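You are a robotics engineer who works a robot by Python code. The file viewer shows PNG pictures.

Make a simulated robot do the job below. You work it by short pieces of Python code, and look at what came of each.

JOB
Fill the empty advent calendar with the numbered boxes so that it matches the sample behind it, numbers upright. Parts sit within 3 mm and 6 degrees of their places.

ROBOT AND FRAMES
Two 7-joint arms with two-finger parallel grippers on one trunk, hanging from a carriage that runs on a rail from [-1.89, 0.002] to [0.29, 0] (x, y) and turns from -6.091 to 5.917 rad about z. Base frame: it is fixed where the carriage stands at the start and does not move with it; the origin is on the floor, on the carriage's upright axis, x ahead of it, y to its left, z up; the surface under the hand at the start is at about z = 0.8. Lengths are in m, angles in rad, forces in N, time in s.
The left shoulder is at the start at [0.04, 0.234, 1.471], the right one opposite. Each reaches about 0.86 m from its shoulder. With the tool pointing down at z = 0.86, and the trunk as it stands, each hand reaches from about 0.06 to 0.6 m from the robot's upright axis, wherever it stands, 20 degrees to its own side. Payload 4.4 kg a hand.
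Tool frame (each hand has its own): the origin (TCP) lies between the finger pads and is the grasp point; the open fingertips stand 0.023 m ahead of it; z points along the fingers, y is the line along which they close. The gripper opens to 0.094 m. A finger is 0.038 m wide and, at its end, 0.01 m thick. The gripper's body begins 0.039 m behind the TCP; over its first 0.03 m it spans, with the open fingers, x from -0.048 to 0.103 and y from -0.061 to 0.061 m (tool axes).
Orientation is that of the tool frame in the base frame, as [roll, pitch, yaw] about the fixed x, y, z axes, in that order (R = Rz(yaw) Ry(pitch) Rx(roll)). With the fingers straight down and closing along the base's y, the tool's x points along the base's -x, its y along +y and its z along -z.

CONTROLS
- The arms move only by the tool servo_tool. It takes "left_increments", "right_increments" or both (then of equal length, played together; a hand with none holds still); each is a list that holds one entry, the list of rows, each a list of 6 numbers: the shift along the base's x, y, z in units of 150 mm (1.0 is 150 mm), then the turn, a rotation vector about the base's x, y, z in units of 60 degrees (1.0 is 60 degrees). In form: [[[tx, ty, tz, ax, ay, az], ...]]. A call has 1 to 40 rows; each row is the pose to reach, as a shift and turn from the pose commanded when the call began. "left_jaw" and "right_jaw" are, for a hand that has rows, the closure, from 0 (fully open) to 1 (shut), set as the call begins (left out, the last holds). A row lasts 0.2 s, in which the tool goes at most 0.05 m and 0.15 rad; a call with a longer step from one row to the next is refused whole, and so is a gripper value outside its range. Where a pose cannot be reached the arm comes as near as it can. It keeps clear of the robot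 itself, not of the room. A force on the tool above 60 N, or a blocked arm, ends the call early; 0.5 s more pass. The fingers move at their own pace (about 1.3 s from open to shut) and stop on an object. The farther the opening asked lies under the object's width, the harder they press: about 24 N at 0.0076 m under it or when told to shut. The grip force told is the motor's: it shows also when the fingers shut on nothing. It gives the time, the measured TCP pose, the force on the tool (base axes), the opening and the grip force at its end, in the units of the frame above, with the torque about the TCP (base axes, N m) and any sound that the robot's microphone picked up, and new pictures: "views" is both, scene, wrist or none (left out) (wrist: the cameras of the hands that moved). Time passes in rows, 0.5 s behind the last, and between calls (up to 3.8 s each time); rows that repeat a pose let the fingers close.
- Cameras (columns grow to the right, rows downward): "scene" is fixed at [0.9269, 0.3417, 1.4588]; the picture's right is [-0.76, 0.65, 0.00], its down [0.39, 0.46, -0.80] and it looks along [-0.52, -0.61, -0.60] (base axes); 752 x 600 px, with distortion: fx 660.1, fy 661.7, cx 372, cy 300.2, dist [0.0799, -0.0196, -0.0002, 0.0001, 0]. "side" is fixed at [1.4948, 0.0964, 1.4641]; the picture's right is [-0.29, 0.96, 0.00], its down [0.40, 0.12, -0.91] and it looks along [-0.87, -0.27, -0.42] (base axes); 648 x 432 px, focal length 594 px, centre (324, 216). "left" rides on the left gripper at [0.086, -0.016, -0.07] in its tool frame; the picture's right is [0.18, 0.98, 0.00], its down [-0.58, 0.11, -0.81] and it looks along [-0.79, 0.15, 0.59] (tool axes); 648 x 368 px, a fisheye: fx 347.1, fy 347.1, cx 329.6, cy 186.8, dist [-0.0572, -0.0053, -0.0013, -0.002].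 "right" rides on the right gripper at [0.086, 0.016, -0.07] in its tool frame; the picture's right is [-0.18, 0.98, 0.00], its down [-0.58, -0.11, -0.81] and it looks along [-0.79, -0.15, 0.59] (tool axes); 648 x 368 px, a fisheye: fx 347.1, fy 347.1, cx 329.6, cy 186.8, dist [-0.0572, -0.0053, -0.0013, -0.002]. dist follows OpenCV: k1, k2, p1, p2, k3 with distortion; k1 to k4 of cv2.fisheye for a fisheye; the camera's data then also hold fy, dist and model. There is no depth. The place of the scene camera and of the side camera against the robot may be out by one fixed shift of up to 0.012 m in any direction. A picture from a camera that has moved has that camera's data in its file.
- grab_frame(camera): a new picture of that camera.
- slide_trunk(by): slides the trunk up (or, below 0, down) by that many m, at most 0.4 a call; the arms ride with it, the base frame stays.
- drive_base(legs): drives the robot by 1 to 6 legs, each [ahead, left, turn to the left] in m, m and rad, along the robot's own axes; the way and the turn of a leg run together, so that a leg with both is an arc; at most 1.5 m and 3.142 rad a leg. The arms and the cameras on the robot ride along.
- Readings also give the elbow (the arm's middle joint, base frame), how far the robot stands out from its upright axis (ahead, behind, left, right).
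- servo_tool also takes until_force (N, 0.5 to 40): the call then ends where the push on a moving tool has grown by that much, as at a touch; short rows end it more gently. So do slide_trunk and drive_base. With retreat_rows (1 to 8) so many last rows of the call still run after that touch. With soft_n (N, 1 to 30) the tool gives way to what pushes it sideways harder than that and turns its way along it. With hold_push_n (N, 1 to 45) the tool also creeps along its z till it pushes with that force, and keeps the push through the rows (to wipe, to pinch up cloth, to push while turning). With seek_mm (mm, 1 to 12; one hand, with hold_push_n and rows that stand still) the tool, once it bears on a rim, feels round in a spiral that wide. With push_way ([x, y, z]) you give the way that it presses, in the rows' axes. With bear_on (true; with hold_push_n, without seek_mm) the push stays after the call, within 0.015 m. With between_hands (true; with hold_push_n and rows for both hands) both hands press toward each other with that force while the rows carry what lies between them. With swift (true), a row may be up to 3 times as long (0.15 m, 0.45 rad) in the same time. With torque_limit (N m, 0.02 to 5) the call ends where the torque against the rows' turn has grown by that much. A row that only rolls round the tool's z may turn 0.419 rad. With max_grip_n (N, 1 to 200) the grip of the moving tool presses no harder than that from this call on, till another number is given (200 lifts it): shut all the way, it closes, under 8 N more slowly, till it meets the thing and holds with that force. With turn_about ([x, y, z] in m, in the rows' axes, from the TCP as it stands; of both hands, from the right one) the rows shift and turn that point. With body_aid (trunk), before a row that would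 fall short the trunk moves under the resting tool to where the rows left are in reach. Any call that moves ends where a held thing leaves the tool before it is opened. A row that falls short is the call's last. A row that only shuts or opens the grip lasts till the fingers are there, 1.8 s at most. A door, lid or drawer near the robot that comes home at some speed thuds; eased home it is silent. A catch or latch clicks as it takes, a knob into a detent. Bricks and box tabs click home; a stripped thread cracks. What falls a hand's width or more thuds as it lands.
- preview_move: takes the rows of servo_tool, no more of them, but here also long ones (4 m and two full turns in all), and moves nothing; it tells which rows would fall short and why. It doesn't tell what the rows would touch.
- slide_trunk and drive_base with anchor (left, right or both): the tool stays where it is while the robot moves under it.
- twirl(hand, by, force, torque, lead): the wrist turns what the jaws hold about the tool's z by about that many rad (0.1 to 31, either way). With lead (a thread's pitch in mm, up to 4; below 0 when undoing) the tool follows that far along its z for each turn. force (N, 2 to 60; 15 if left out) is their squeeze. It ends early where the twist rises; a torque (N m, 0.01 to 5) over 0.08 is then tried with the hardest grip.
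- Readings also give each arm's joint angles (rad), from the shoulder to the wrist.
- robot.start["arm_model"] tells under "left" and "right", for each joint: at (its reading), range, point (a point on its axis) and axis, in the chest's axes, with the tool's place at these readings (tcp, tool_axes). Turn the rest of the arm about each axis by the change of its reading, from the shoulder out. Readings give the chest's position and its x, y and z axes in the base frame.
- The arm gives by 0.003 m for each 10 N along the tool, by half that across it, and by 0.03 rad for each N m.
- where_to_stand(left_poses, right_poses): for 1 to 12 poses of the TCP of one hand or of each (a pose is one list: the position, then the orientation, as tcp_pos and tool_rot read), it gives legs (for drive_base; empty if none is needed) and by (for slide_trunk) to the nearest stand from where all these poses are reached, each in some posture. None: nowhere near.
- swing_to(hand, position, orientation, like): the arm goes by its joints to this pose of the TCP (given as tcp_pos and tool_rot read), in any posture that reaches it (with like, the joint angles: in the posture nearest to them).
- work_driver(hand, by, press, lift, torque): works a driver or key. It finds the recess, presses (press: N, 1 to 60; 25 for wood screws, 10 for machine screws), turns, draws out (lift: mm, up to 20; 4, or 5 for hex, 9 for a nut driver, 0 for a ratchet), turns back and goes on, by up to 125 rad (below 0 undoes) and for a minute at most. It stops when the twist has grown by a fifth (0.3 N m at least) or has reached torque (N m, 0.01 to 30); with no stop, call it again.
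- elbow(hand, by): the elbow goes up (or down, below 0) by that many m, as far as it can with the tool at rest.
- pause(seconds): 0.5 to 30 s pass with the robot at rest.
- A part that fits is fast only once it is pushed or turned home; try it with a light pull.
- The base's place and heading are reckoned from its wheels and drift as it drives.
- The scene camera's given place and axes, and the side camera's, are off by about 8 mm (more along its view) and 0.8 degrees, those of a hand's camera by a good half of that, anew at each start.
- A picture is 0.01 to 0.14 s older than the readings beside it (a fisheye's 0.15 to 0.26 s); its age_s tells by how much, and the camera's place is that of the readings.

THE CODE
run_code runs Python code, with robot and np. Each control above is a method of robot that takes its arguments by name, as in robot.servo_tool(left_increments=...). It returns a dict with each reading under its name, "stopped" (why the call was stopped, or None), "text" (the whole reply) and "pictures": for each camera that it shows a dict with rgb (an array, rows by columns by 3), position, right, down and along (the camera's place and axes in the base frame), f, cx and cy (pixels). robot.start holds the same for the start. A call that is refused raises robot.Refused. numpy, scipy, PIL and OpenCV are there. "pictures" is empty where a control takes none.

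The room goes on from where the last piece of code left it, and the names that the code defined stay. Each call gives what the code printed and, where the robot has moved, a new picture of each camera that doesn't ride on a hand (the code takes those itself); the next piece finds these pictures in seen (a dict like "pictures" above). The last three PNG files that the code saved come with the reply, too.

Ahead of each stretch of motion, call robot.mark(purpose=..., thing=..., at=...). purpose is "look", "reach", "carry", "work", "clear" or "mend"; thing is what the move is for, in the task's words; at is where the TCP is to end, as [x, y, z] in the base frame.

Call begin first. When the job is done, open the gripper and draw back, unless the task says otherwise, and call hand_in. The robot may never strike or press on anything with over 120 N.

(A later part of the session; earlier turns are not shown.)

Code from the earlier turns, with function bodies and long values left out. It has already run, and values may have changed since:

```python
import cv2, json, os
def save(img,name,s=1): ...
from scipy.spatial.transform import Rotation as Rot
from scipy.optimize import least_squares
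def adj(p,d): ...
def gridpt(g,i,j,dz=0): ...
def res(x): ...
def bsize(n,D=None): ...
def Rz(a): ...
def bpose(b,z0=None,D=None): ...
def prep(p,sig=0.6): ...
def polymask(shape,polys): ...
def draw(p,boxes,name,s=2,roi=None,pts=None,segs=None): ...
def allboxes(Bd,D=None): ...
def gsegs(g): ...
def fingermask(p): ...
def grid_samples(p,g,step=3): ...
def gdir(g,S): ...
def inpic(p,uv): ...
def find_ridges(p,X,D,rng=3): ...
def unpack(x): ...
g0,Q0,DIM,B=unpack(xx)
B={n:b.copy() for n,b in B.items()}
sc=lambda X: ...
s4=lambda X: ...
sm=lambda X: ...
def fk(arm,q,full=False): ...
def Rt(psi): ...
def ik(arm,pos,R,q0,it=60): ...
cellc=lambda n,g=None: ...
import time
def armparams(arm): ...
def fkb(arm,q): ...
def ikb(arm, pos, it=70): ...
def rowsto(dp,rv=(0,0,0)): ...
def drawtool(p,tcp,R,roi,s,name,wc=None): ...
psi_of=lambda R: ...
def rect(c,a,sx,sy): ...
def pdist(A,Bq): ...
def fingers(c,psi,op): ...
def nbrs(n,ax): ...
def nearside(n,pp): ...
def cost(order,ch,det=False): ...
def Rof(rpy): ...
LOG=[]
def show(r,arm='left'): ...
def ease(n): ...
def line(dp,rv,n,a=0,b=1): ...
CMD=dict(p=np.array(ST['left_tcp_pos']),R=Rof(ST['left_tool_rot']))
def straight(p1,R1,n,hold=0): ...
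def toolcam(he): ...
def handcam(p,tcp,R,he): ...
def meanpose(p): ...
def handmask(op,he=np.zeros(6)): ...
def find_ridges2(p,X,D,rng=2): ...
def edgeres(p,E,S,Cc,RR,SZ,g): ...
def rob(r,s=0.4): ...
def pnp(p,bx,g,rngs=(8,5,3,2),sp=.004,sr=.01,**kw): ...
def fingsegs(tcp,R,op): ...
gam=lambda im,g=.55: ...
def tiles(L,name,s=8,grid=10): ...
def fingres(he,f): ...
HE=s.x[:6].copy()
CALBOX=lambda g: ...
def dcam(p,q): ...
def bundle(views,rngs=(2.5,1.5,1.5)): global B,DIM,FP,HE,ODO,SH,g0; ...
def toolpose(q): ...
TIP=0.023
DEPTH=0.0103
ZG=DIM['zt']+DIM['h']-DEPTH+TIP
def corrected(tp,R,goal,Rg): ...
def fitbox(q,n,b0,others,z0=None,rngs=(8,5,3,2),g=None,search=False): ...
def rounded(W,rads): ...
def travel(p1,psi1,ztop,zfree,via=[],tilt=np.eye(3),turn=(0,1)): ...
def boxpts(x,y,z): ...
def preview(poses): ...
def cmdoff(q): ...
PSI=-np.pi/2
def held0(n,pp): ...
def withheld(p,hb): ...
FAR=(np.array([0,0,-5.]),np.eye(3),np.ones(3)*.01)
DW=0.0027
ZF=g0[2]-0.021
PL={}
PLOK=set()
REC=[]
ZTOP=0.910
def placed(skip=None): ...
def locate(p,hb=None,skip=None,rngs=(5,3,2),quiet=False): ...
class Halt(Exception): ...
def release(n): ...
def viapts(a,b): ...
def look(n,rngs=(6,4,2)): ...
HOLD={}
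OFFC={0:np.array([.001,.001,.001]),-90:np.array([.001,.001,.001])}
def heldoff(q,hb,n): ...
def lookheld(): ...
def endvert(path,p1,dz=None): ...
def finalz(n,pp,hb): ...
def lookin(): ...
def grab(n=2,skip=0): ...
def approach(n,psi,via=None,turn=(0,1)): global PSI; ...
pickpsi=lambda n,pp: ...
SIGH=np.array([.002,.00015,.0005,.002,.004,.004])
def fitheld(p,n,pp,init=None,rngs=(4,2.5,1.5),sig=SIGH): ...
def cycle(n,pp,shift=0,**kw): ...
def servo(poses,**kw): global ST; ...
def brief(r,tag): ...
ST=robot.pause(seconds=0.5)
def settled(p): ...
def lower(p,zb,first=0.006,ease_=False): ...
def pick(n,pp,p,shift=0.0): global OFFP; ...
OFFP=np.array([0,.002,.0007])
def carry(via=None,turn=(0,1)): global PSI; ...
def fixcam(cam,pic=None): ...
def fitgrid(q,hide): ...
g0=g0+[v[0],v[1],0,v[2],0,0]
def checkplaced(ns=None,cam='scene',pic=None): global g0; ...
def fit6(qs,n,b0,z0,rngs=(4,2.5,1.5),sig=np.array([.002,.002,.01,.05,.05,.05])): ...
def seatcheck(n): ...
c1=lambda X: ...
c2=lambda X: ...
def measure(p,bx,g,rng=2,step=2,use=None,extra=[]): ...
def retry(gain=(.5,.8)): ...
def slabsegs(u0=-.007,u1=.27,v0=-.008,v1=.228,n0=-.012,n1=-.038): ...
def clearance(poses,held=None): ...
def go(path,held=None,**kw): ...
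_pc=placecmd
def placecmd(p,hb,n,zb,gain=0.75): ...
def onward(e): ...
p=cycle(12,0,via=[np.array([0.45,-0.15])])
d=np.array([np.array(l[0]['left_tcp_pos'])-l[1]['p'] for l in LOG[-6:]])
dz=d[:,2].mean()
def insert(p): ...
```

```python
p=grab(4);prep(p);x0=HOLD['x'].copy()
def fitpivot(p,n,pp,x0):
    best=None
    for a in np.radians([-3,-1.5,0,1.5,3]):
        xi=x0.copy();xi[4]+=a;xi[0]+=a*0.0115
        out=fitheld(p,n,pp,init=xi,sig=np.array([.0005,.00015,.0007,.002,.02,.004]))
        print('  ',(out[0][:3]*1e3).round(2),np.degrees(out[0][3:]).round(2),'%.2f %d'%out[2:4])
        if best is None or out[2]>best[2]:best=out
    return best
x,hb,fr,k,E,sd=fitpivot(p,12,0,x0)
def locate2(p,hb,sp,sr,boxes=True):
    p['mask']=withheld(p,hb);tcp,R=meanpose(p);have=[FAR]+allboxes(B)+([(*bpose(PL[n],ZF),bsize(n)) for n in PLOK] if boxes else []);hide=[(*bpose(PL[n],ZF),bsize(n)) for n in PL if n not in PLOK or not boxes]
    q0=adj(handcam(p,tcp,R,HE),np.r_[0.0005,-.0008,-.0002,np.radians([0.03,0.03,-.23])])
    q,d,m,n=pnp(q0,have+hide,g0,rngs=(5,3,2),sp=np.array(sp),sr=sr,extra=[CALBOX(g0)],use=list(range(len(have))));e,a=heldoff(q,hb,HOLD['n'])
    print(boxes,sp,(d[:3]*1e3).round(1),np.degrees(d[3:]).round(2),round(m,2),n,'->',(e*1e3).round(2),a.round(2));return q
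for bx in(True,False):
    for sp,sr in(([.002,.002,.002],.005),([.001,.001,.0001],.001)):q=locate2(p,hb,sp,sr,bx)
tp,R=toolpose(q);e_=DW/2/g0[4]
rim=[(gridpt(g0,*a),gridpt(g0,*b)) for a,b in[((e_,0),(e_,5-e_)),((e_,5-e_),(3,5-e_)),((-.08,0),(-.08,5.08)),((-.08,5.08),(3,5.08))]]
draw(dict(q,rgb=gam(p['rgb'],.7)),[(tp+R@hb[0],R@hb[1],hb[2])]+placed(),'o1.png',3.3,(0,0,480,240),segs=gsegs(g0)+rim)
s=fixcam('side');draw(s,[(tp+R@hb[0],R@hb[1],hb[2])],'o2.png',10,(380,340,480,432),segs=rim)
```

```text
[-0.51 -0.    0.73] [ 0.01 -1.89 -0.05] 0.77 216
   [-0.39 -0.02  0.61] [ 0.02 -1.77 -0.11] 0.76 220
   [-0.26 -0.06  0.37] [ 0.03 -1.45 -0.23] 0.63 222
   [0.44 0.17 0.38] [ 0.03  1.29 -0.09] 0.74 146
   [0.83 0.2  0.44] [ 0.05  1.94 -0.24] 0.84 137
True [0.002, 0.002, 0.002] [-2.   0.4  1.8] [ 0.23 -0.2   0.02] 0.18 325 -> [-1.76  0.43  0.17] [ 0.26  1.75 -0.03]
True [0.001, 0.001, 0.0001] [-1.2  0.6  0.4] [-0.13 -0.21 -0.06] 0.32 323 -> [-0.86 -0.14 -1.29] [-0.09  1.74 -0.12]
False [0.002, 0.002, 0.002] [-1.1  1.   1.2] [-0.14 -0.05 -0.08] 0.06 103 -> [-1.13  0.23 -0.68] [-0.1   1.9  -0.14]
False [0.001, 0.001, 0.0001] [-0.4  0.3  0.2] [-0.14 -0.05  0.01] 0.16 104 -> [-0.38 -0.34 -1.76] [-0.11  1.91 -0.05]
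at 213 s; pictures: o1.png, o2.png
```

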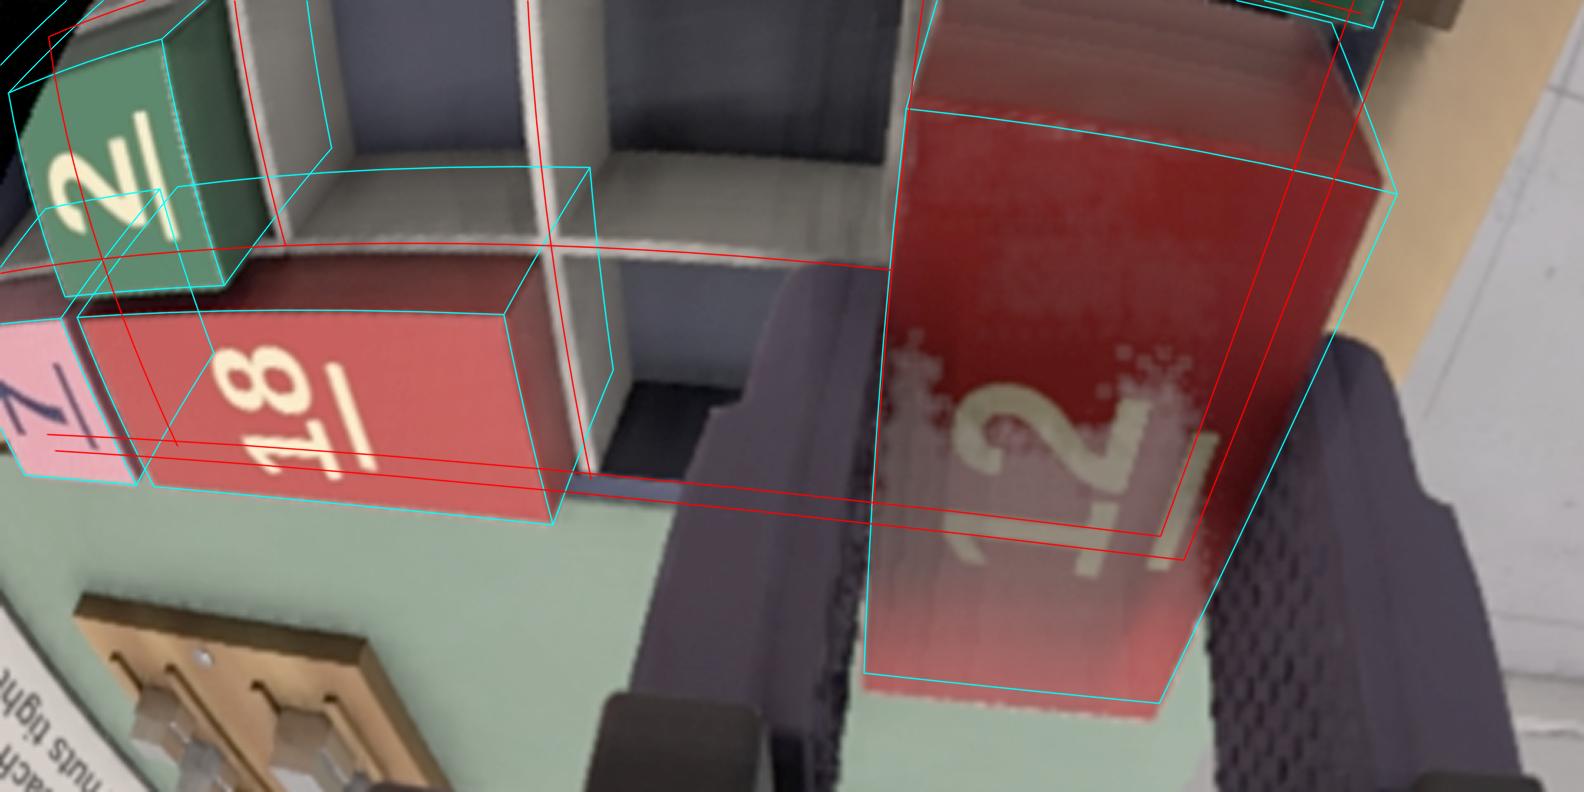

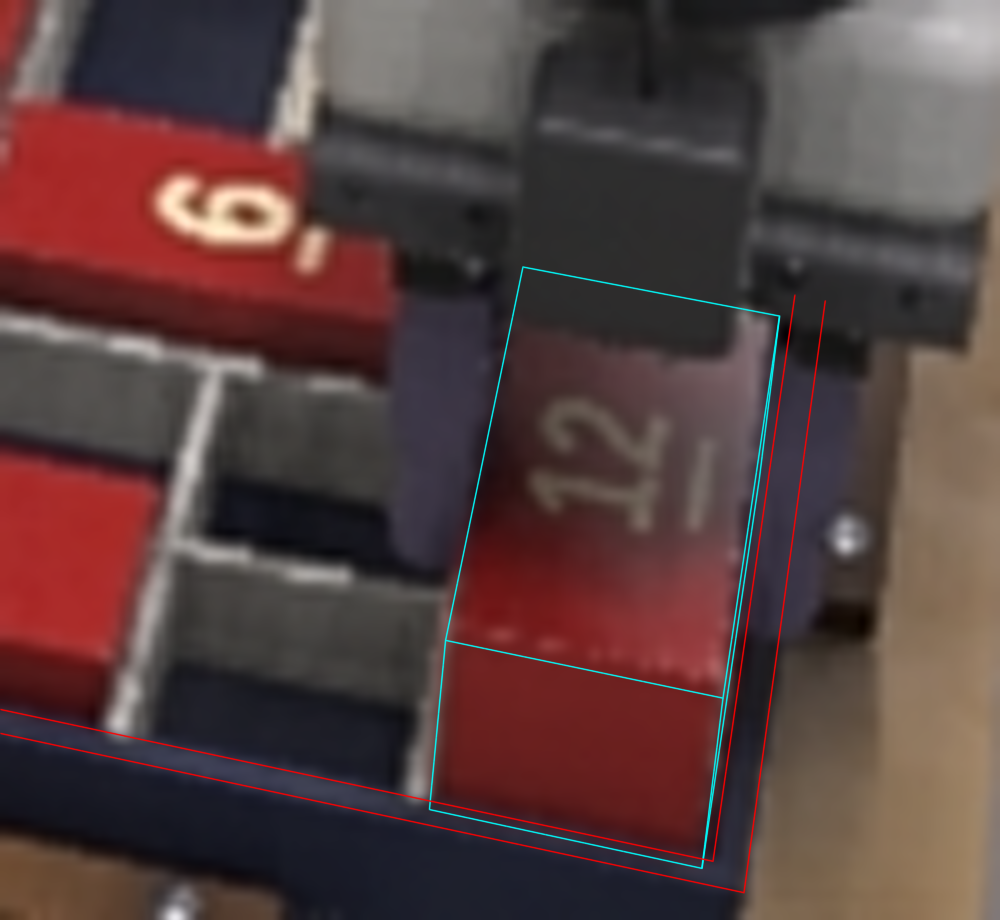

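```python
xi=np.array([-.00045,0,.0007,0,np.radians(-1.85),0]);x,hb,fr,k,E,sd=fitheld(p,12,0,init=xi,sig=np.array([.0005,.00015,.0005,.002,.008,.004]));print(x[:3]*1e3,np.degrees(x[3:]),fr,k)
q1=locate2(p,hb,[.002]*3,.005,False);q2=locate2(p,hb,[.001,.001,.0003],.001,True)
e=(heldoff(q1,hb,12)[0]+heldoff(q2,hb,12)[0])/2;tp,R=toolpose(q2);Rb=R@hb[1];bot=R@hb[0]-Rb[:,2]*DIM['h']/2
rv=Rot.from_matrix(Rz(g0[3])@Rb.T).as_rotvec()*[0,1,0];dR=Rot.from_rotvec(rv).as_matrix()
p1=CMD['p']+(bot-dR@bot)-e*[.85,.5,1]+[0,0,.002];R1=dR@CMD['R'];print(e,np.degrees(rv),p1-CMD['p'])
robot.mark(purpose='mend',thing='box 12',at=[float(v) for v in p1])
r=servo([(CMD['p']+[0,0,.002],CMD['R']),(p1,R1),(p1,R1)],until_force=5);brief(r,'eased')
HOLD['x']=x;p=lookheld();hb=p['hb'];q1=locate2(p,hb,[.002]*3,.005,False);q2=locate2(p,hb,[.001,.001,.0003],.001,True);save(p['img'],'o1.png')
```

```text
[-0.58106429  0.00049008  0.8011425 ] [-0.01159308 -1.89806063 -0.0273316 ] 0.7808219178082192 219
False [0.002, 0.002, 0.002] [-1.1  1.   1.2] [-0.14 -0.05 -0.08] 0.06 103 -> [ 1.39  0.02 -1.03] [-0.07 -1.93 -0.35]
True [0.001, 0.001, 0.0003] [-1.4  0.6  1.3] [ 0.02 -0.11 -0.06] 0.22 324 -> [ 1.22 -0.   -0.88] [ 0.09 -1.99 -0.33]
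[ 0.00130548  0.00000924 -0.00095467] [-0.          1.99049906  0.        ] [ 0.00051138 -0.00000462  0.00296839]
eased t 214.0  tcp [0.7737, 0.0643, 0.875] F [-0.8, -0.6, -0.5] open 0.0389 12.9 q [-0.4, 0.8, 0.1, 1.3, 0.9, -1.1, 0.8] 
  held [-0.7 -0.   0.9] [-0.02 -1.95  0.05] fit 0.80 224 grasp said [-0.6  0.   0.8]
  cam corr [ 0.  -2.2  0.7] [ 0.36 -0.13 -0.14] res 0.18 n 323 | seen-cmd [ 0.7 -2.2  2.7] [ 0.15 -0.53  0.05]
  bottom-cell [ 1.   -0.41  3.32] [ 0.04 -0.59  0.08]
False [0.002, 0.002, 0.002] [ 0.3 -0.5  0.4] [-0.06 -0.04 -0.05] 0.07 98 -> [ 1.56 -0.54  2.55] [-0.35 -0.47 -0.06]
True [0.001, 0.001, 0.0003] [ 0.1 -0.9  0.5] [ 0.08 -0.05 -0.04] 0.19 324 -> [ 1.41 -0.58  2.65] [-0.21 -0.48 -0.04]
at 214 s; pictures: scene, side, o1.png
```

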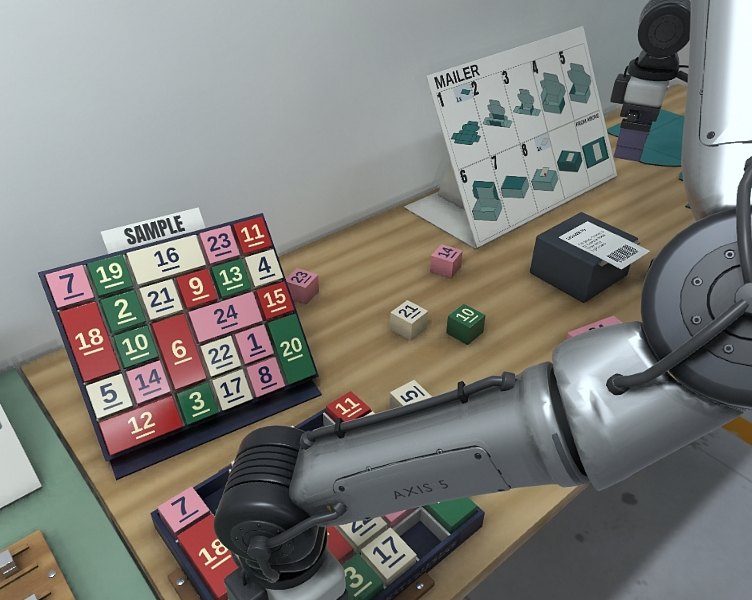

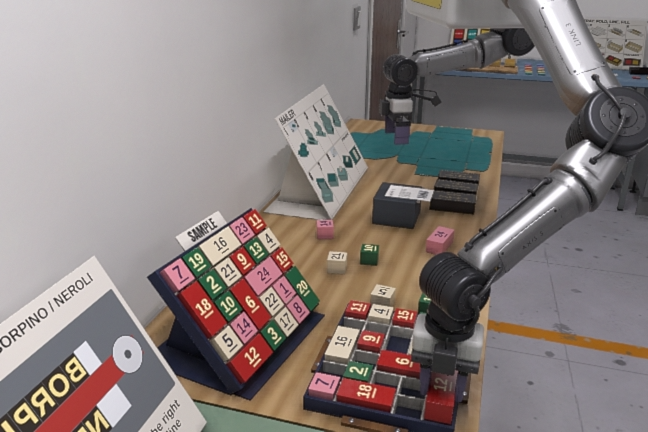

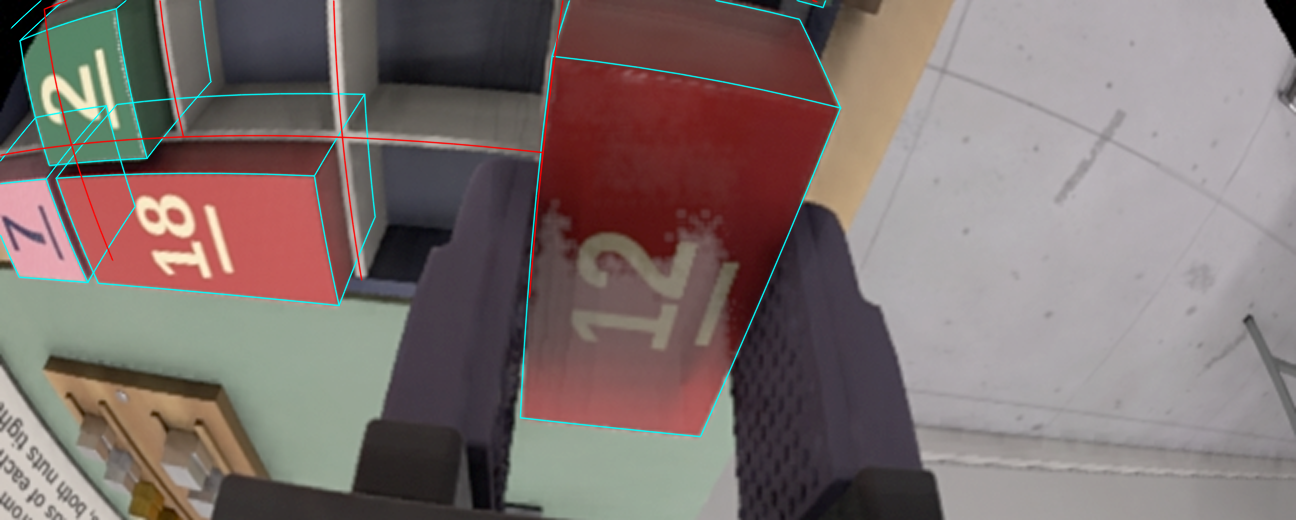

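```python
HOLD['hb']=hb;z0=CMD['p'][2];p1=CMD['p']+[-.0014,.0004,-.0027-.021];R1=CMD['R']
robot.mark(purpose='mend',thing='box 12',at=[float(v) for v in p1])
r=servo([(np.r_[p1[:2],z0-.0007],R1),(p1,R1)],until_force=5);brief(r,'down');p2,e=lookin();HOLD['last']=p2
q2=locate2(p2,hb,[.002]*3,.005,False);save(gam(p2['rgb'],.7),'l.png',2)
```

```text
down t 215.6  tcp [0.774, 0.0638, 0.8525] F [-0.4, -0.3, -0.8] open 0.0389 13.3 q [-0.4, 0.7, 0.1, 1.2, 0.9, -1.0, 0.8] 
  cam corr [-0.5 -0.2 -1.2] [-0.06 -0.14 -0.19] res 0.25 n 395 | seen-cmd [ 1.2 -1.7  2. ] [ 0.1  -0.14 -0.09]
  in cell: bottom-cell [ -0.26   0.44 -21.05] [-0.01 -0.2  -0.05]
False [0.002, 0.002, 0.002] [-1.   1.2 -0.3] [-0.14 -0.07 -0.05] 0.07 114 -> [ -0.43   0.77 -20.59] [-0.06 -0.09 -0.14]
at 216 s; pictures: scene, side, l.png
```

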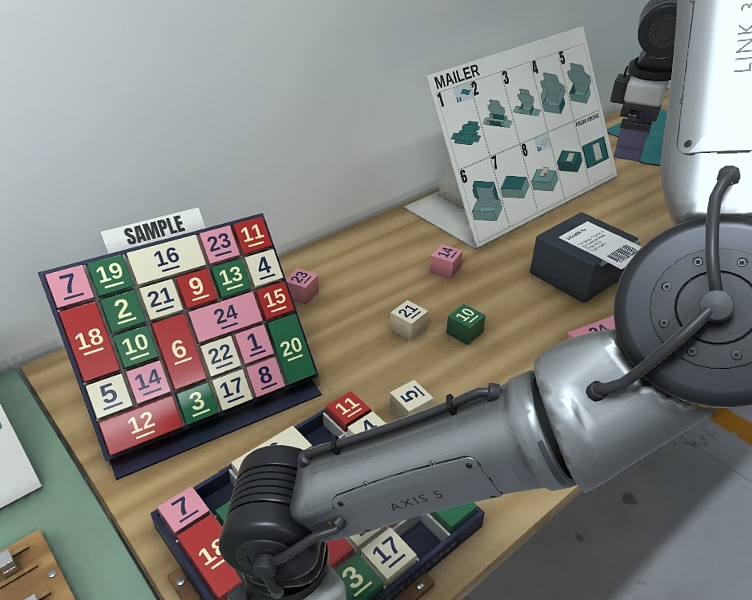

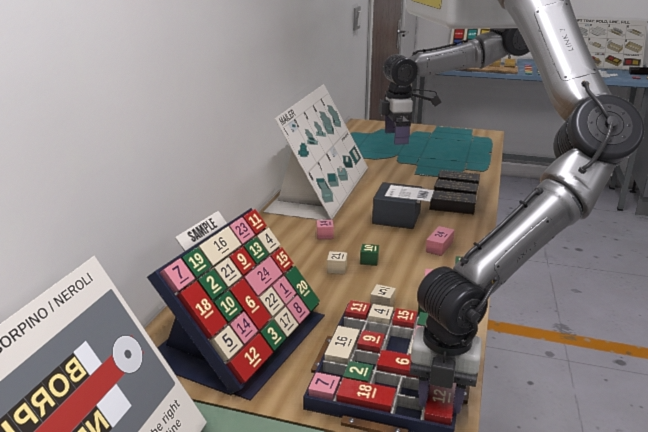

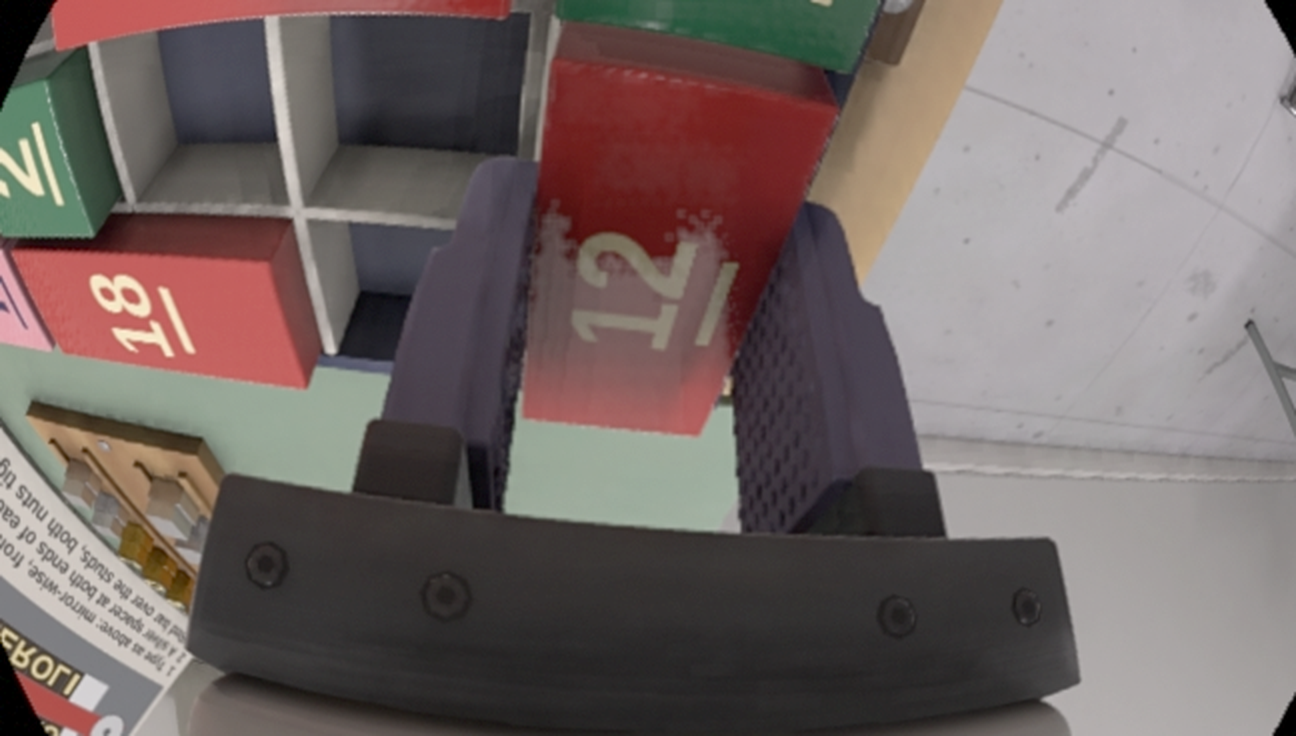

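```python
release(12);seatcheck(12)
d=np.array([np.array(l[0]['left_tcp_pos'])-l[1]['p'] for l in LOG[-3:]]);CMD['p']=CMD['p']+[0,0,d[:,2].mean()*.8]
p13=approach(13,pickpsi(13,0));qs=checkplaced()
V=[a for a in REC if 'cam' in a and a['tcp'][0]>.55 and len(a['state'][1])>=6 and 'mask' in a]
seen_={};
for a in V:seen_[tuple(np.round(a['tcp'],2))]=a
V=list(seen_.values());print(len(V))
def calbundle(V,qs):
    ns=sorted(PL);o=3+3*len(ns);x=np.r_[0,0,0,np.concatenate([PL[n] for n in ns]),np.zeros(6*len(V))];x0=x.copy()
    def boxes(x):
        out=[]
        for i,n in enumerate(ns):
            c,R=bpose(x[3+3*i:6+3*i],ZF+x[0]);out.append((c,R,bsize(n)+[x[1],x[1],0]))
        return out
    wall=(gridpt(g0,3,2.5,-.0115),Rz(g0[3]),np.array([.28,.235,.025]))
    from scipy.sparse import lil_matrix
    for rng in(2,1.5):
        bx=boxes(x);M=[]
        for k,a in enumerate(V+[None]):
            q=qs if a is None else adj(a['cam'],x[o+6*k:o+6*k+6]);idx=[i for i,n in enumerate(ns) if a is None or n in a['state'][1]]
            E,_=measure(q,[bx[i] for i in idx],g0,rng,step=4 if a else 2,extra=[wall]);_,S=measure(q,[FAR]+[bx[i] for i in idx],g0,rng,use=[0]);E[:,0]=np.array(idx)[E[:,0].astype(int)];M.append((E,S))
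        def f(x,det=False):
            bx=boxes(x);A=[np.array([b[k] for b in bx]) for k in range(3)]
            r=[edgeres(qs if a is None else adj(a['cam'],x[o+6*k:o+6*k+6]),*M[k],*A,g0) for k,a in enumerate(V+[None])]
            if det:return r
            return np.r_[rob(np.concatenate(r))/2,x[:3]/.001,(x[3:o]-x0[3:o])/np.tile([.001,.001,.02],len(ns)),x[o:]/np.tile([.002]*3+[.005]*3,len(V))]
        x=least_squares(f,x,x_scale=np.r_[[.001]*3,np.tile([.001,.001,.02],len(ns)),np.tile([.001]*3+[.003]*3,len(V))],max_nfev=6).x
    print('top dz, size',(x[:2]*1e3).round(2),[round(float(np.median(np.abs(r))),2) for r in f(x,True)])
    for i,n in enumerate(ns):print(n,((x[3+3*i:5+3*i]-cellc(n)[:2])*1e3).round(1),'was',((PL[n][:2]-cellc(n)[:2])*1e3).round(1),round(np.degrees(x[5+3*i]-g0[3]),1))
    print((x[o:].reshape(-1,6)[:,:3]*1e3).round(1).tolist())
    return x,ns
t0=time.time();xb,nsb=calbundle(V[-16:],qs);print(time.time()-t0)
```

```text
open t 216.3  tcp [0.774, 0.0638, 0.8524] F [-0.1, 1.1, 0.1] open 0.0537 0.1 q [-0.4, 0.7, 0.1, 1.2, 0.9, -1.0, 0.8] 
  seated? 12 [-1.9  0.6  1.4] [0.3 0.8 0.9] fit 0.70 277
over 13 (11) t 218.8  tcp [0.4935, 0.0134, 0.8761] F [-0.1, -0.5, -0.1] open 0.0537 0.0 q [-0.7, 0.4, -0.1, 1.9, 0.3, -1.2, 1.3] 
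  cam corr [-1.  -0.7  1. ] [ 0.01 -0.06 -0.24] res 0.25 n 462 | seen-cmd [ 0.4 -1.7  0.1] [ 0.11 -0.02  0.12]
  box 13 moved [-0.  -0.1] -1.1 fit 0.91 255
  calendar shift [0.07 0.04] -0.0 165
  placed 12 scene [-0.7  0.2] -0.2 fit 1.00 23
21
top dz, size [ 0.35 -0.07] [0.19, 0.14, 0.16, 0.17, 0.17, 0.12, 0.22, 0.13, 0.14, 0.18, 0.16, 0.16, 0.24, 0.14, 0.12, 0.19, 0.12]
1 [0.6 0.5] was [0.3 0.5] 0.4
2 [-0.2 -0.6] was [-0.5 -0.9] 0.9
3 [-0.7  0.1] was [-0.9  0.1] -0.1
4 [ 0.4 -0.3] was [ 0.3 -0.4] -0.1
6 [-0.4 -0.5] was [-0.5 -0.9] -0.4
7 [-0.9  0.6] was [-0.8  0.3] -0.1
9 [-0.9  0.6] was [-1.   0.2] 0.1
11 [-0.7  0.1] was [-0.5 -0.5] 0.1
12 [-0.7  0.3] was [0. 0.] 0.5
15 [0.2 0. ] was [ 0.1 -0.3] 0.4
16 [-0.2  0.3] was [-0.2 -0.1] -0.2
17 [0.1 0.1] was [ 0.1 -0. ] 0.0
18 [-0.9  0.5] was [-0.8  0.4] -0.1
20 [0.8 0.7] was [0.5 0.4] 0.0
22 [ 0.1 -0. ] was [ 0.1 -0.2] 0.3
[[0.3, 0.5, 0.4], [0.5, 0.3, 0.0], [0.6, 0.2, 0.2], [0.5, 0.4, 0.3], [0.5, 0.6, 0.3], [0.6, 0.2, -0.0], [0.7, 0.1, 0.0], [0.5, 0.4, 0.4], [0.5, 0.3, 0.4], [0.5, 0.4, 0.4], [0.5, 0.5, 0.6], [0.6, -0.2, 0.3], [0.3, 0.6, 0.5], [0.0, 0.0, 0.1], [-0.1, 0.0, 0.0], [0.3, 0.4, 0.1]]
38.180113792419434
at 219 s; pictures: scene, side
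```

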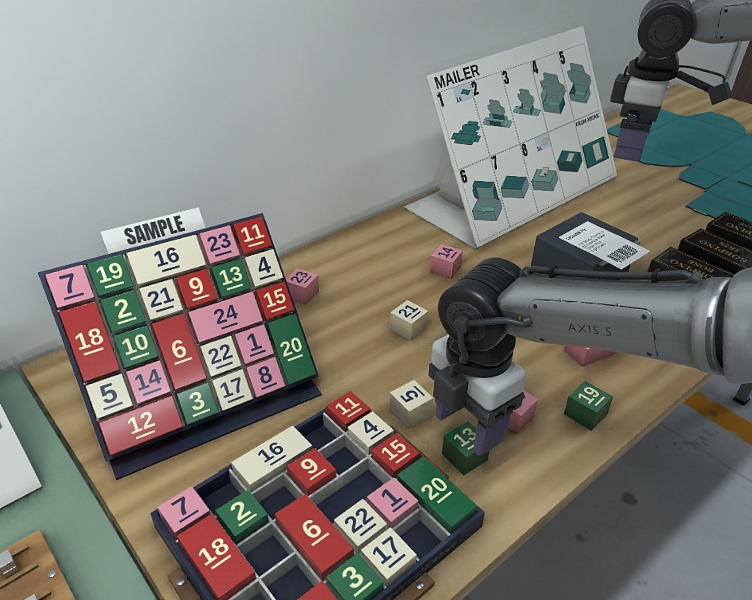

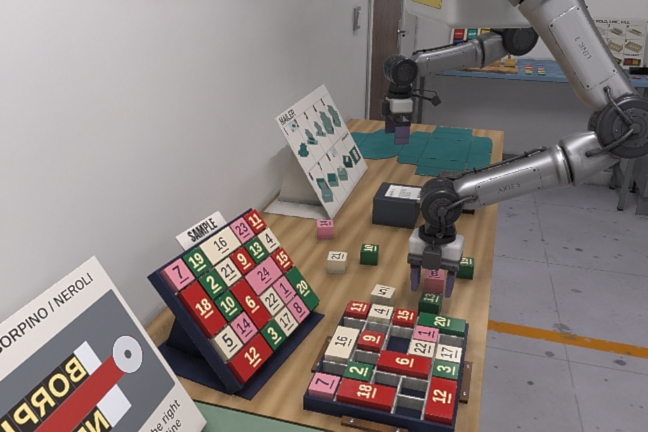

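```python
ZF+=xb[0]
for i,n in enumerate(nsb):PL[n]=xb[3+3*i:6+3*i].copy();PLOK.add(n)
def placecmd(p,hb,n,zb,gain=0.75):return _pc(p,hb,n,zb,gain)
BIAS=np.array([.0001,0])
pick(13,0,p13);p=carry();save(p['img'],'o1.png');q1=locate2(p,p['hb'],[.002]*3,.005,False)
```

```text
grip t 221.6  tcp [0.4937, 0.013, 0.8462] F [-0.1, 0.6, -1.1] open 0.0386 13.4 q [-0.6, 0.4, -0.1, 1.8, 0.2, -1.1, 1.3] 
  before closing [-1.3  0.3  2.4] 0.68 gripped: z -0.1 fit [-1.4  0.1 -0.2] [-0.    0.44 -0.11] 0.54 n 319
over cell 13 (10) t 223.9  tcp [0.6157, -0.0687, 0.8763] F [0.3, 0.1, 0.0] open 0.0385 12.9 q [-0.4, 0.5, -0.0, 1.7, 0.5, -1.3, 1.2] 
  held [-0.9  0.   0.1] [ 0.01  0.47 -0.22] fit 0.72 163 grasp said [-1.4  0.1 -0.2]
  cam corr [0.2 0.  2.5] [ 0.1   0.02 -0.08] res 0.24 n 743 | seen-cmd [ 0.9 -1.7  2.3] [-0.01  0.06 -0.19]
  bottom-cell [-0.56  0.03  7.22] [-0.01  0.53  0.03]
False [0.002, 0.002, 0.002] [-0.   1.4  2.3] [ 0.01 -0.07  0.08] 0.07 77 -> [-0.13  0.37  6.87] [-0.08  0.47 -0.04]
at 224 s; pictures: scene, side, o1.png
```

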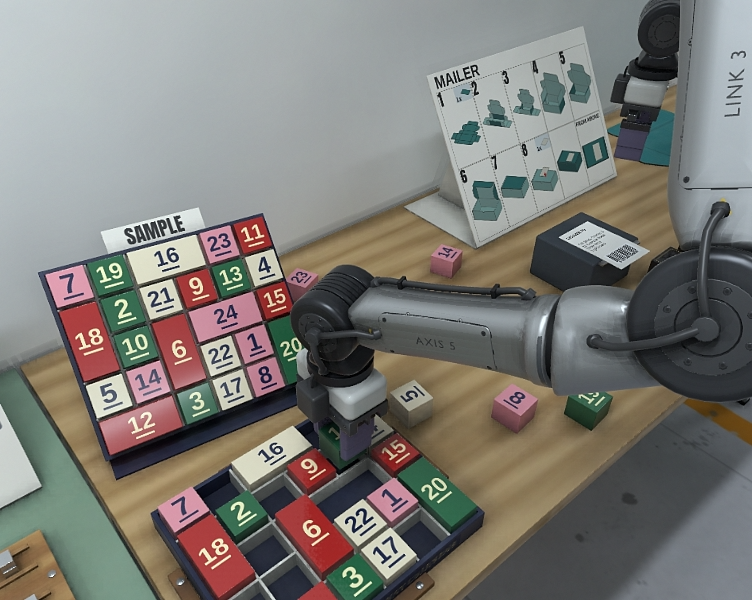

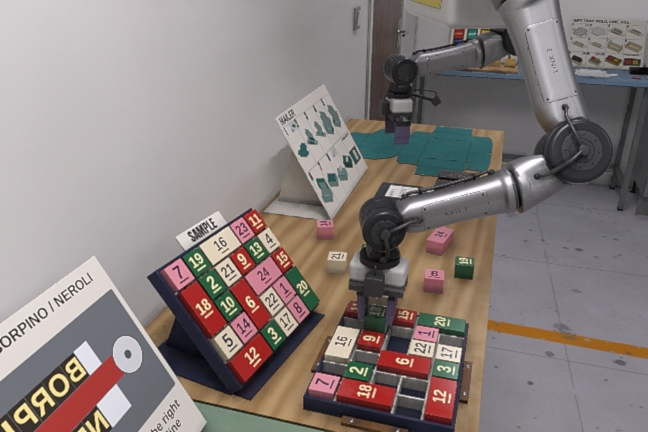

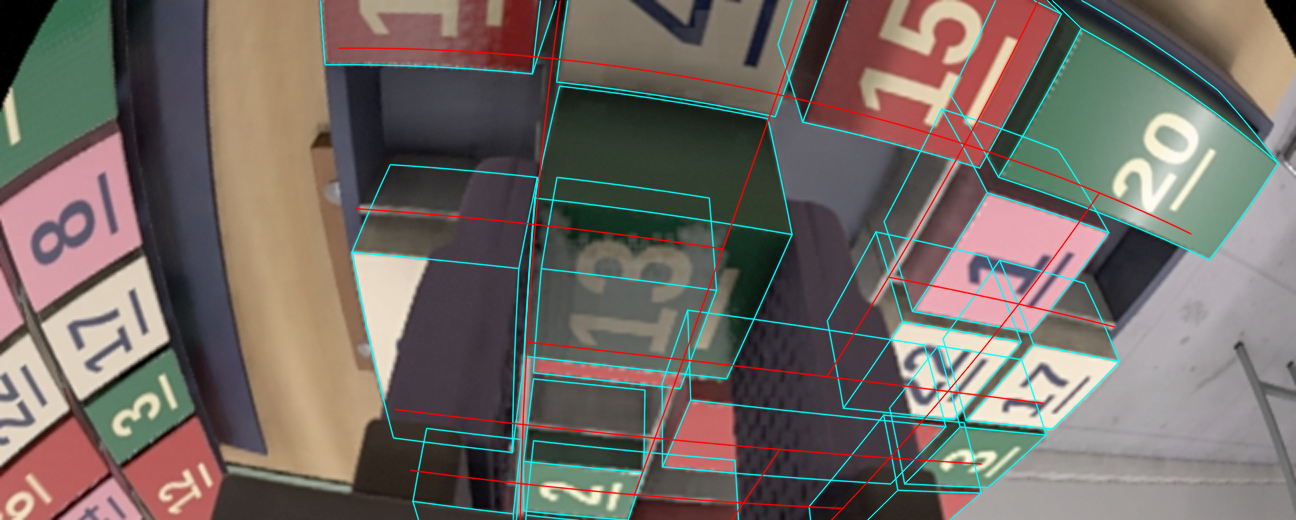

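```python
SIGH[0]=.00025;p=lookheld();insert(p);release(13);seatcheck(13)
p=cycle(24,0);save(p['img'],'o1.png');q1=locate2(p,p['hb'],[.002]*3,.005,False)
```

```text
held [-1.3  0.1  0.3] [ 0.    0.44 -0.15] fit 0.77 149 grasp said [-1.4  0.1 -0.2]
  cam corr [0.2 0.  2.5] [ 0.1   0.02 -0.08] res 0.24 n 743 | seen-cmd [ 0.9 -1.7  2.3] [-0.01  0.06 -0.19]
  bottom-cell [-0.24  0.13  7.03] [-0.01  0.49 -0.04]
down t 225.1 STOP stopped in row 2 (left hand): the force on the tool changed  tcp [0.6183, -0.07, 0.8699] F [-0.1, -0.2, -0.7] open 0.0385 12.9 q [-0.4, 0.5, -0.0, 1.7, 0.5, -1.3, 1.2] 
  cam corr [-0.7 -0.8  0.2] [ 0.06  0.02 -0.06] res 0.24 n 773 | seen-cmd [ 1.8 -1.8  0.5] [-0.03  0.23 -0.18]
  in cell: bottom-cell [ 0.75 -0.04 -1.49] [-0.03  0.47 -0.  ]
  planned depth -20.7 reached -2.0
Traceback (most recent call last):
  File "code64", line 2, in <module>
    SIGH[0]=.00025;p=lookheld();insert(p);release(13);seatcheck(13)
                                ~~~~~~^^^
  File "code58", line 13, in insert
    if zs>zb-g0[2]+.003 or np.abs(e[:2]).max()>.002:save(gam(p2['rgb'],.7),'bad.png',2);raise Halt('not in')
                                                                                        ^^^^^^^^^^^^^^^^^^^^
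Halt: not in
at 225 s; pictures: scene, side, bad.png
```

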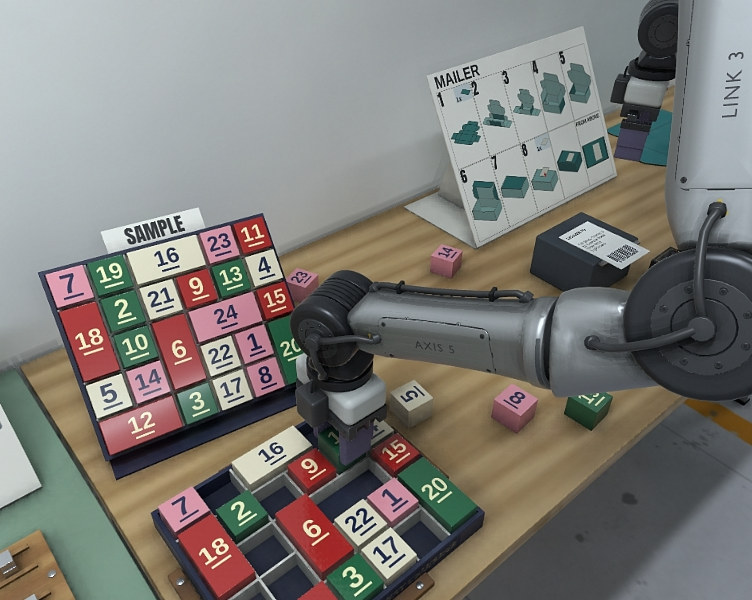

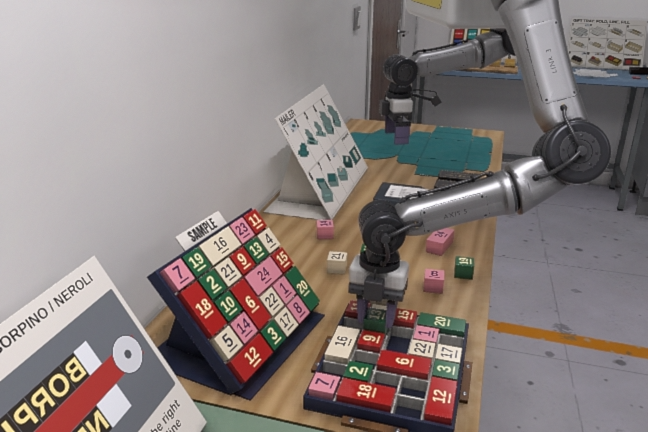

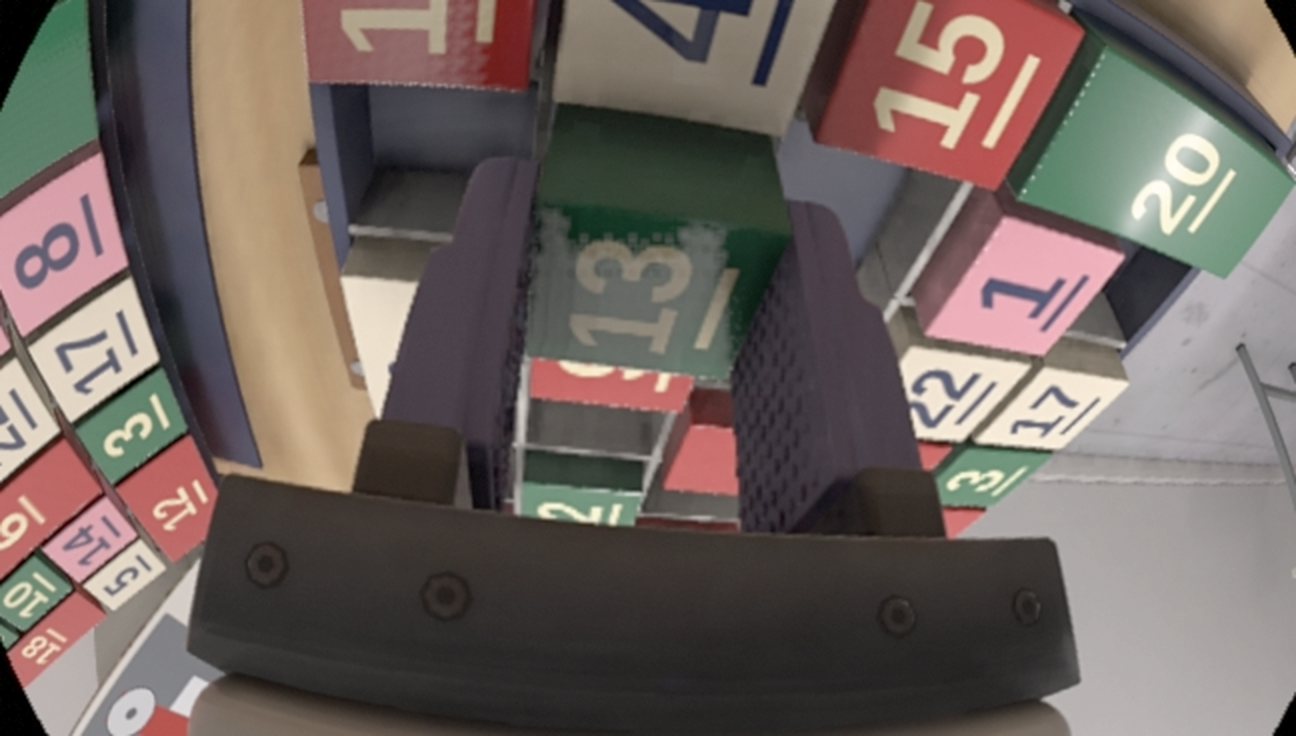

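```python
pa=p;pb=grab(4);prep(pb)
def flow(pa,pb,roi=(272,105,365,178)):
    x0,y0,x1,y1=roi;g=lambda p:cv2.GaussianBlur(p['rgb'].astype(np.float32)[:,:,0],(0,0),1)
    A=g(pa);Bq=g(pb);res=cv2.matchTemplate(Bq[y0-8:y1+8,x0-8:x1+8],A[y0:y1,x0:x1],cv2.TM_CCOEFF_NORMED);k=np.unravel_index(res.argmax(),res.shape)
    sub=lambda a,b,c:.5*(a-c)/(a-2*b+c)
    return k[1]-8+sub(*res[k[0],k[1]-1:k[1]+2]),k[0]-8+sub(*res[k[0]-1:k[0]+2,k[1]]),res.max()
print(flow(pa,pb,(282,118,372,180)))
x,hb,fr,k,E,sd=fitheld(pb,13,0,init=pa['hx'],sig=np.array([.0005,.00015,.0005,.002,.01,.004]));print(x[:3]*1e3,np.degrees(x[3:]),fr,k)
q1=locate2(pb,pa['hb'],[.002]*3,.005,False);q1=locate2(pb,pa['hb'],[.002]*3,.005,True)
tiles([(pa['rgb'],(250,30,410,200)),(pb['rgb'],(250,30,410,200))],'c.png',5)
```

```text
(np.float64(-0.004859330598264933), np.float64(-0.02913462556898594), np.float32(0.9994666))
[-1.6429702   0.22597297  0.55341156] [ 0.00972815  0.24157212 -0.11867776] 0.7861271676300579 173
False [0.002, 0.002, 0.002] [-0.9  0.5 -0.2] [ 0.01 -0.09  0.12] 0.06 70 -> [ 1.24  0.33 -1.91] [-0.05  0.39 -0.06]
True [0.002, 0.002, 0.002] [-1.2  0.   0.3] [ 0.03 -0.01  0.17] 0.24 774 -> [ 0.76 -0.04 -1.5 ] [-0.03  0.46 -0.  ]
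at 225 s; pictures: c.png
```

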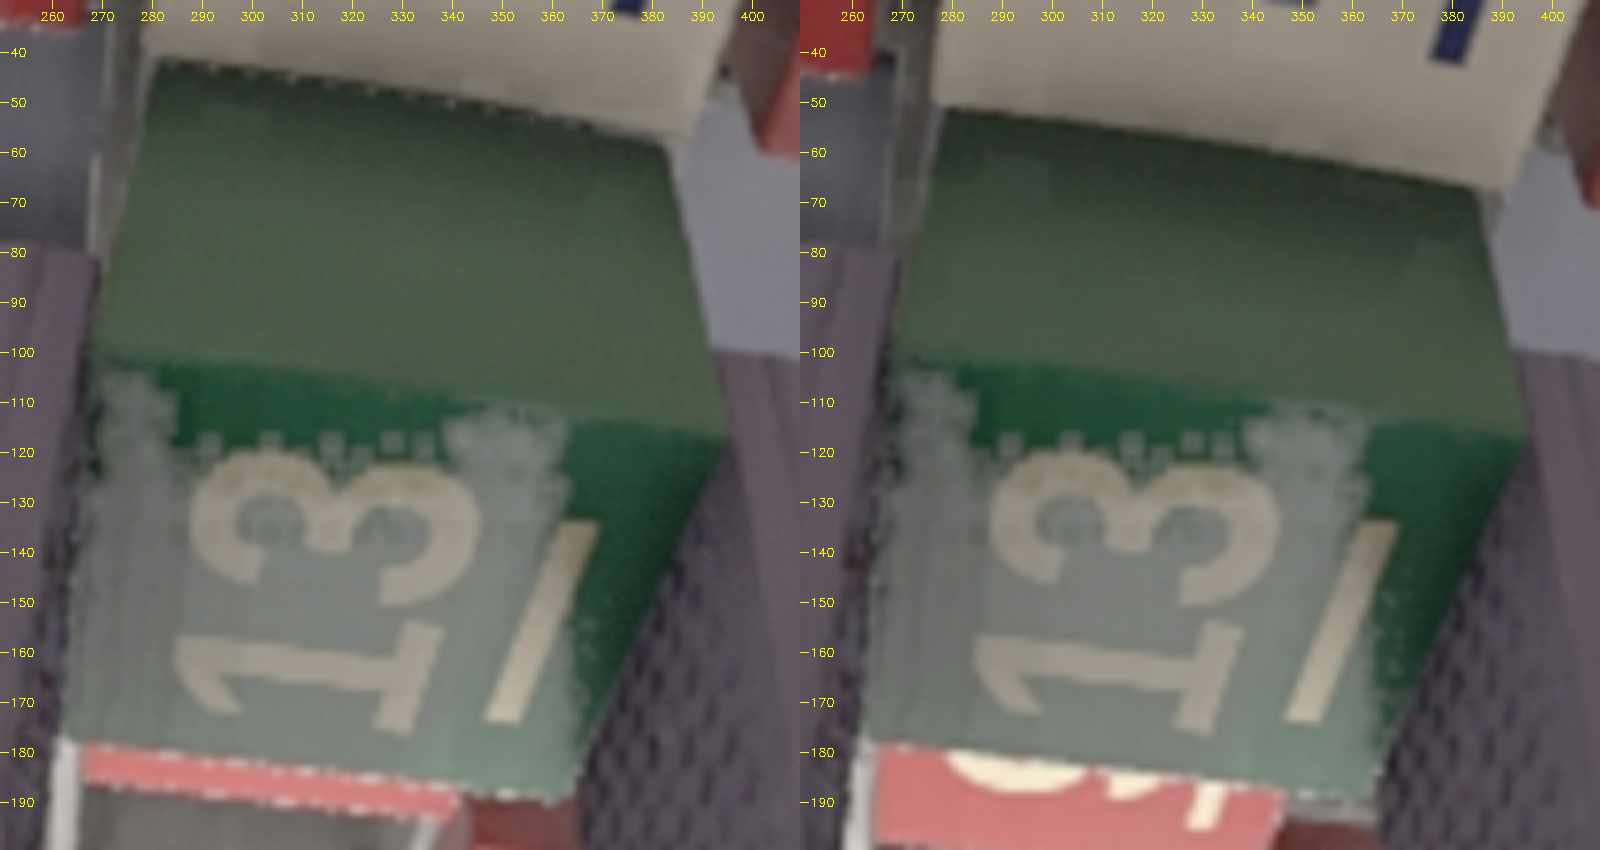

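```python
onward(heldoff(HOLD['last']['cam'],HOLD['hb'],13)[0]*[1.6,1,1]);release(13);seatcheck(13)
ZH=g0[2]+0.0035+DIM['h']-DEPTH+TIP
def resync():
    d=np.array([np.array(l[0]['left_tcp_pos'])-l[1]['p'] for l in LOG[-2:]]);return d[:,2].mean()
def carry(via=None,turn=(0,1)):
    global PSI,ST
    n,pp=HOLD['n'],HOLD['pp'];psi=np.radians(pp)+g0[3];x=HOLD['x']
    goal=np.r_[cellc(n)[:2],ZH+x[2]]-np.r_[(Rt(psi)@x[:3])[:2],0];p1=goal+np.r_[OFFC[pp][:2],HOLD['dz']]
    via=viapts(CMD['p'],goal) if via is None else via
    path=travel(p1+[0,0,.022],psi,ZTOP,0.886,via,turn=turn);R=path[-1][1];path+=[(p1+[0,0,h],R) for h in(.010,.003,0)]
    robot.mark(purpose='carry',thing=f'box {n}',at=[float(v) for v in np.r_[goal[:2],ZF+DIM['h']-DEPTH+TIP]])
    r=go(path,held=max(bsize(n)[:2]));PSI=psi;brief(r,f'over cell {n} ({len(path)})')
    if r['left_force'][2]>4:raise Halt('touch over the cell')
    p=lookheld()
    if toolpose(p['cam'])[0][2]-meanpose(p)[0][2]>.0006 or toolpose(p['cam'])[0][2]-(CMD['p'][2]-HOLD['dz'])>.0012:
        ST=robot.pause(seconds=0.5);p=lookheld()
    o=CMD['p']-toolpose(p['cam'])[0];OFFC[pp]=0.5*OFFC[pp]+0.5*o;return p
_pick2=pick
def pick(n,pp,p,shift=0.0):
    _pick2(n,pp,p,shift);HOLD['dz']=CMD['p'][2]-(ZG+HOLD['x'][2])-.0003
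def insert(p):
    n,pp=HOLD['n'],HOLD['pp'];HOLD['hb']=p['hb'];e,a=heldoff(p['cam'],p['hb'],n)
    if np.abs(e[:2]).max()>.0016:
        r=lower(p,g0[2]+.002,first=.001)
        if r['stopped']:raise Halt('touched above the cell')
        p=lookheld();HOLD['hb']=p['hb']
    zb=finalz(n,pp,p['hb']);r=lower(p,zb,first=.0008);p2,e=lookin();HOLD['last']=p2;HOLD['hov']=p
    zs=e[2]+settled(p2)[0][2]-toolpose(p2['cam'])[0][2];print('  planned depth %.1f reached %.1f'%((zb-g0[2])*1e3,zs*1e3))
    if zs>zb-g0[2]+.003 or np.abs(e[:2]).max()>.002:save(gam(p2['rgb'],.7),'bad.png',2);raise Halt('not in')
BIAS=np.array([0,0.])
p=cycle(24,0);save(p['img'],'o1.png');q1=locate2(p,p['hb'],[.002]*3,.005,False)
```

```text
down t 226.2  tcp [0.6169, -0.0706, 0.8516] F [0.8, -0.1, -1.2] open 0.0385 13.3 q [-0.3, 0.5, -0.1, 1.6, 0.4, -1.2, 1.2] 
  cam corr [-0.1 -0.3  3.2] [ 0.04  0.09 -0.18] res 0.24 n 784 | seen-cmd [ 2.  -2.   4.5] [-0.07  0.15 -0.16]
  in cell: bottom-cell [  0.45  -0.29 -16.19] [-0.06  0.39  0.02]
  planned depth -20.7 reached -20.0
open t 227.0  tcp [0.6144, -0.0697, 0.8522] F [0.1, 0.3, -0.5] open 0.0537 0.0 q [-0.3, 0.5, -0.1, 1.6, 0.4, -1.2, 1.2] 
  seated? 13 [ 0.1 -0.5 -0.4] [ 0.6 -0.5  1. ] fit 0.86 184
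over 24 (14) t 230.0  tcp [0.2053, -0.0005, 0.8774] F [0.1, 0.4, 0.6] open 0.0537 0.0 q [-0.8, 0.0, -0.6, 1.9, -0.4, -1.2, 1.6] 
  cam corr [-2.8 -0.3  2.1] [-0.06 -0.12 -0.28] res 0.18 n 180 | seen-cmd [-1.2 -1.8  2.8] [-0.17 -0.28 -0.07]
  box 24 moved [ 0.  -0.1] -0.1 fit 0.65 215
  calendar shift [-0.33 -0.01] -0.07 118
  placed 13 scene [-1.3 -0.6] 0.1 fit 1.00 63
grip t 232.9  tcp [0.2052, -0.0004, 0.8472] F [0.6, -0.8, -0.5] open 0.0387 13.7 q [-0.7, 0.0, -0.6, 1.8, -0.4, -1.1, 1.6] 
  before closing [ 0.5 -1.2  2. ] 0.76 gripped: z -0.4 fit [ 0.3 -0.1  0. ] [-0.04  0.15 -0.07] 0.74 n 111
over cell 24 (16) t 236.5  tcp [0.6391, -0.0252, 0.8746] F [-0.2, 0.5, 0.0] open 0.0387 13.7 q [-0.4, 0.6, 0.0, 1.7, 0.5, -1.2, 1.2] 
  held [ 0.5 -0.1  0.3] [-0.05 -0.08 -0.1 ] fit 0.61 205 grasp said [ 0.3 -0.1  0. ]
  cam corr [ 1.6 -0.2  1. ] [ 0.09  0.04 -0.19] res 0.24 n 645 | seen-cmd [ 1.4 -1.7  1.4] [-0.12 -0.28 -0.25]
  bottom-cell [0.57 0.11 4.16] [-0.07 -0.35 -0.15]
  held [ 0.5 -0.   0.3] [-0.05 -0.09 -0.06] fit 0.64 213 grasp said [ 0.3 -0.1  0. ]
  cam corr [ 1.3 -1.   0.3] [ 0.06  0.02 -0.14] res 0.23 n 670 | seen-cmd [ 0.9 -2.3  0.7] [-0.13 -0.25 -0.23]
  bottom-cell [-0.   -0.52  3.51] [-0.08 -0.34 -0.17]
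False [0.002, 0.002, 0.002] [0.8 0.1 1.5] [-0.05  0.22  0.05] 0.07 66 -> [-0.43 -0.44  4.15] [-0.16 -0.12 -0.2 ]
at 237 s; pictures: scene, side, o1.png
```

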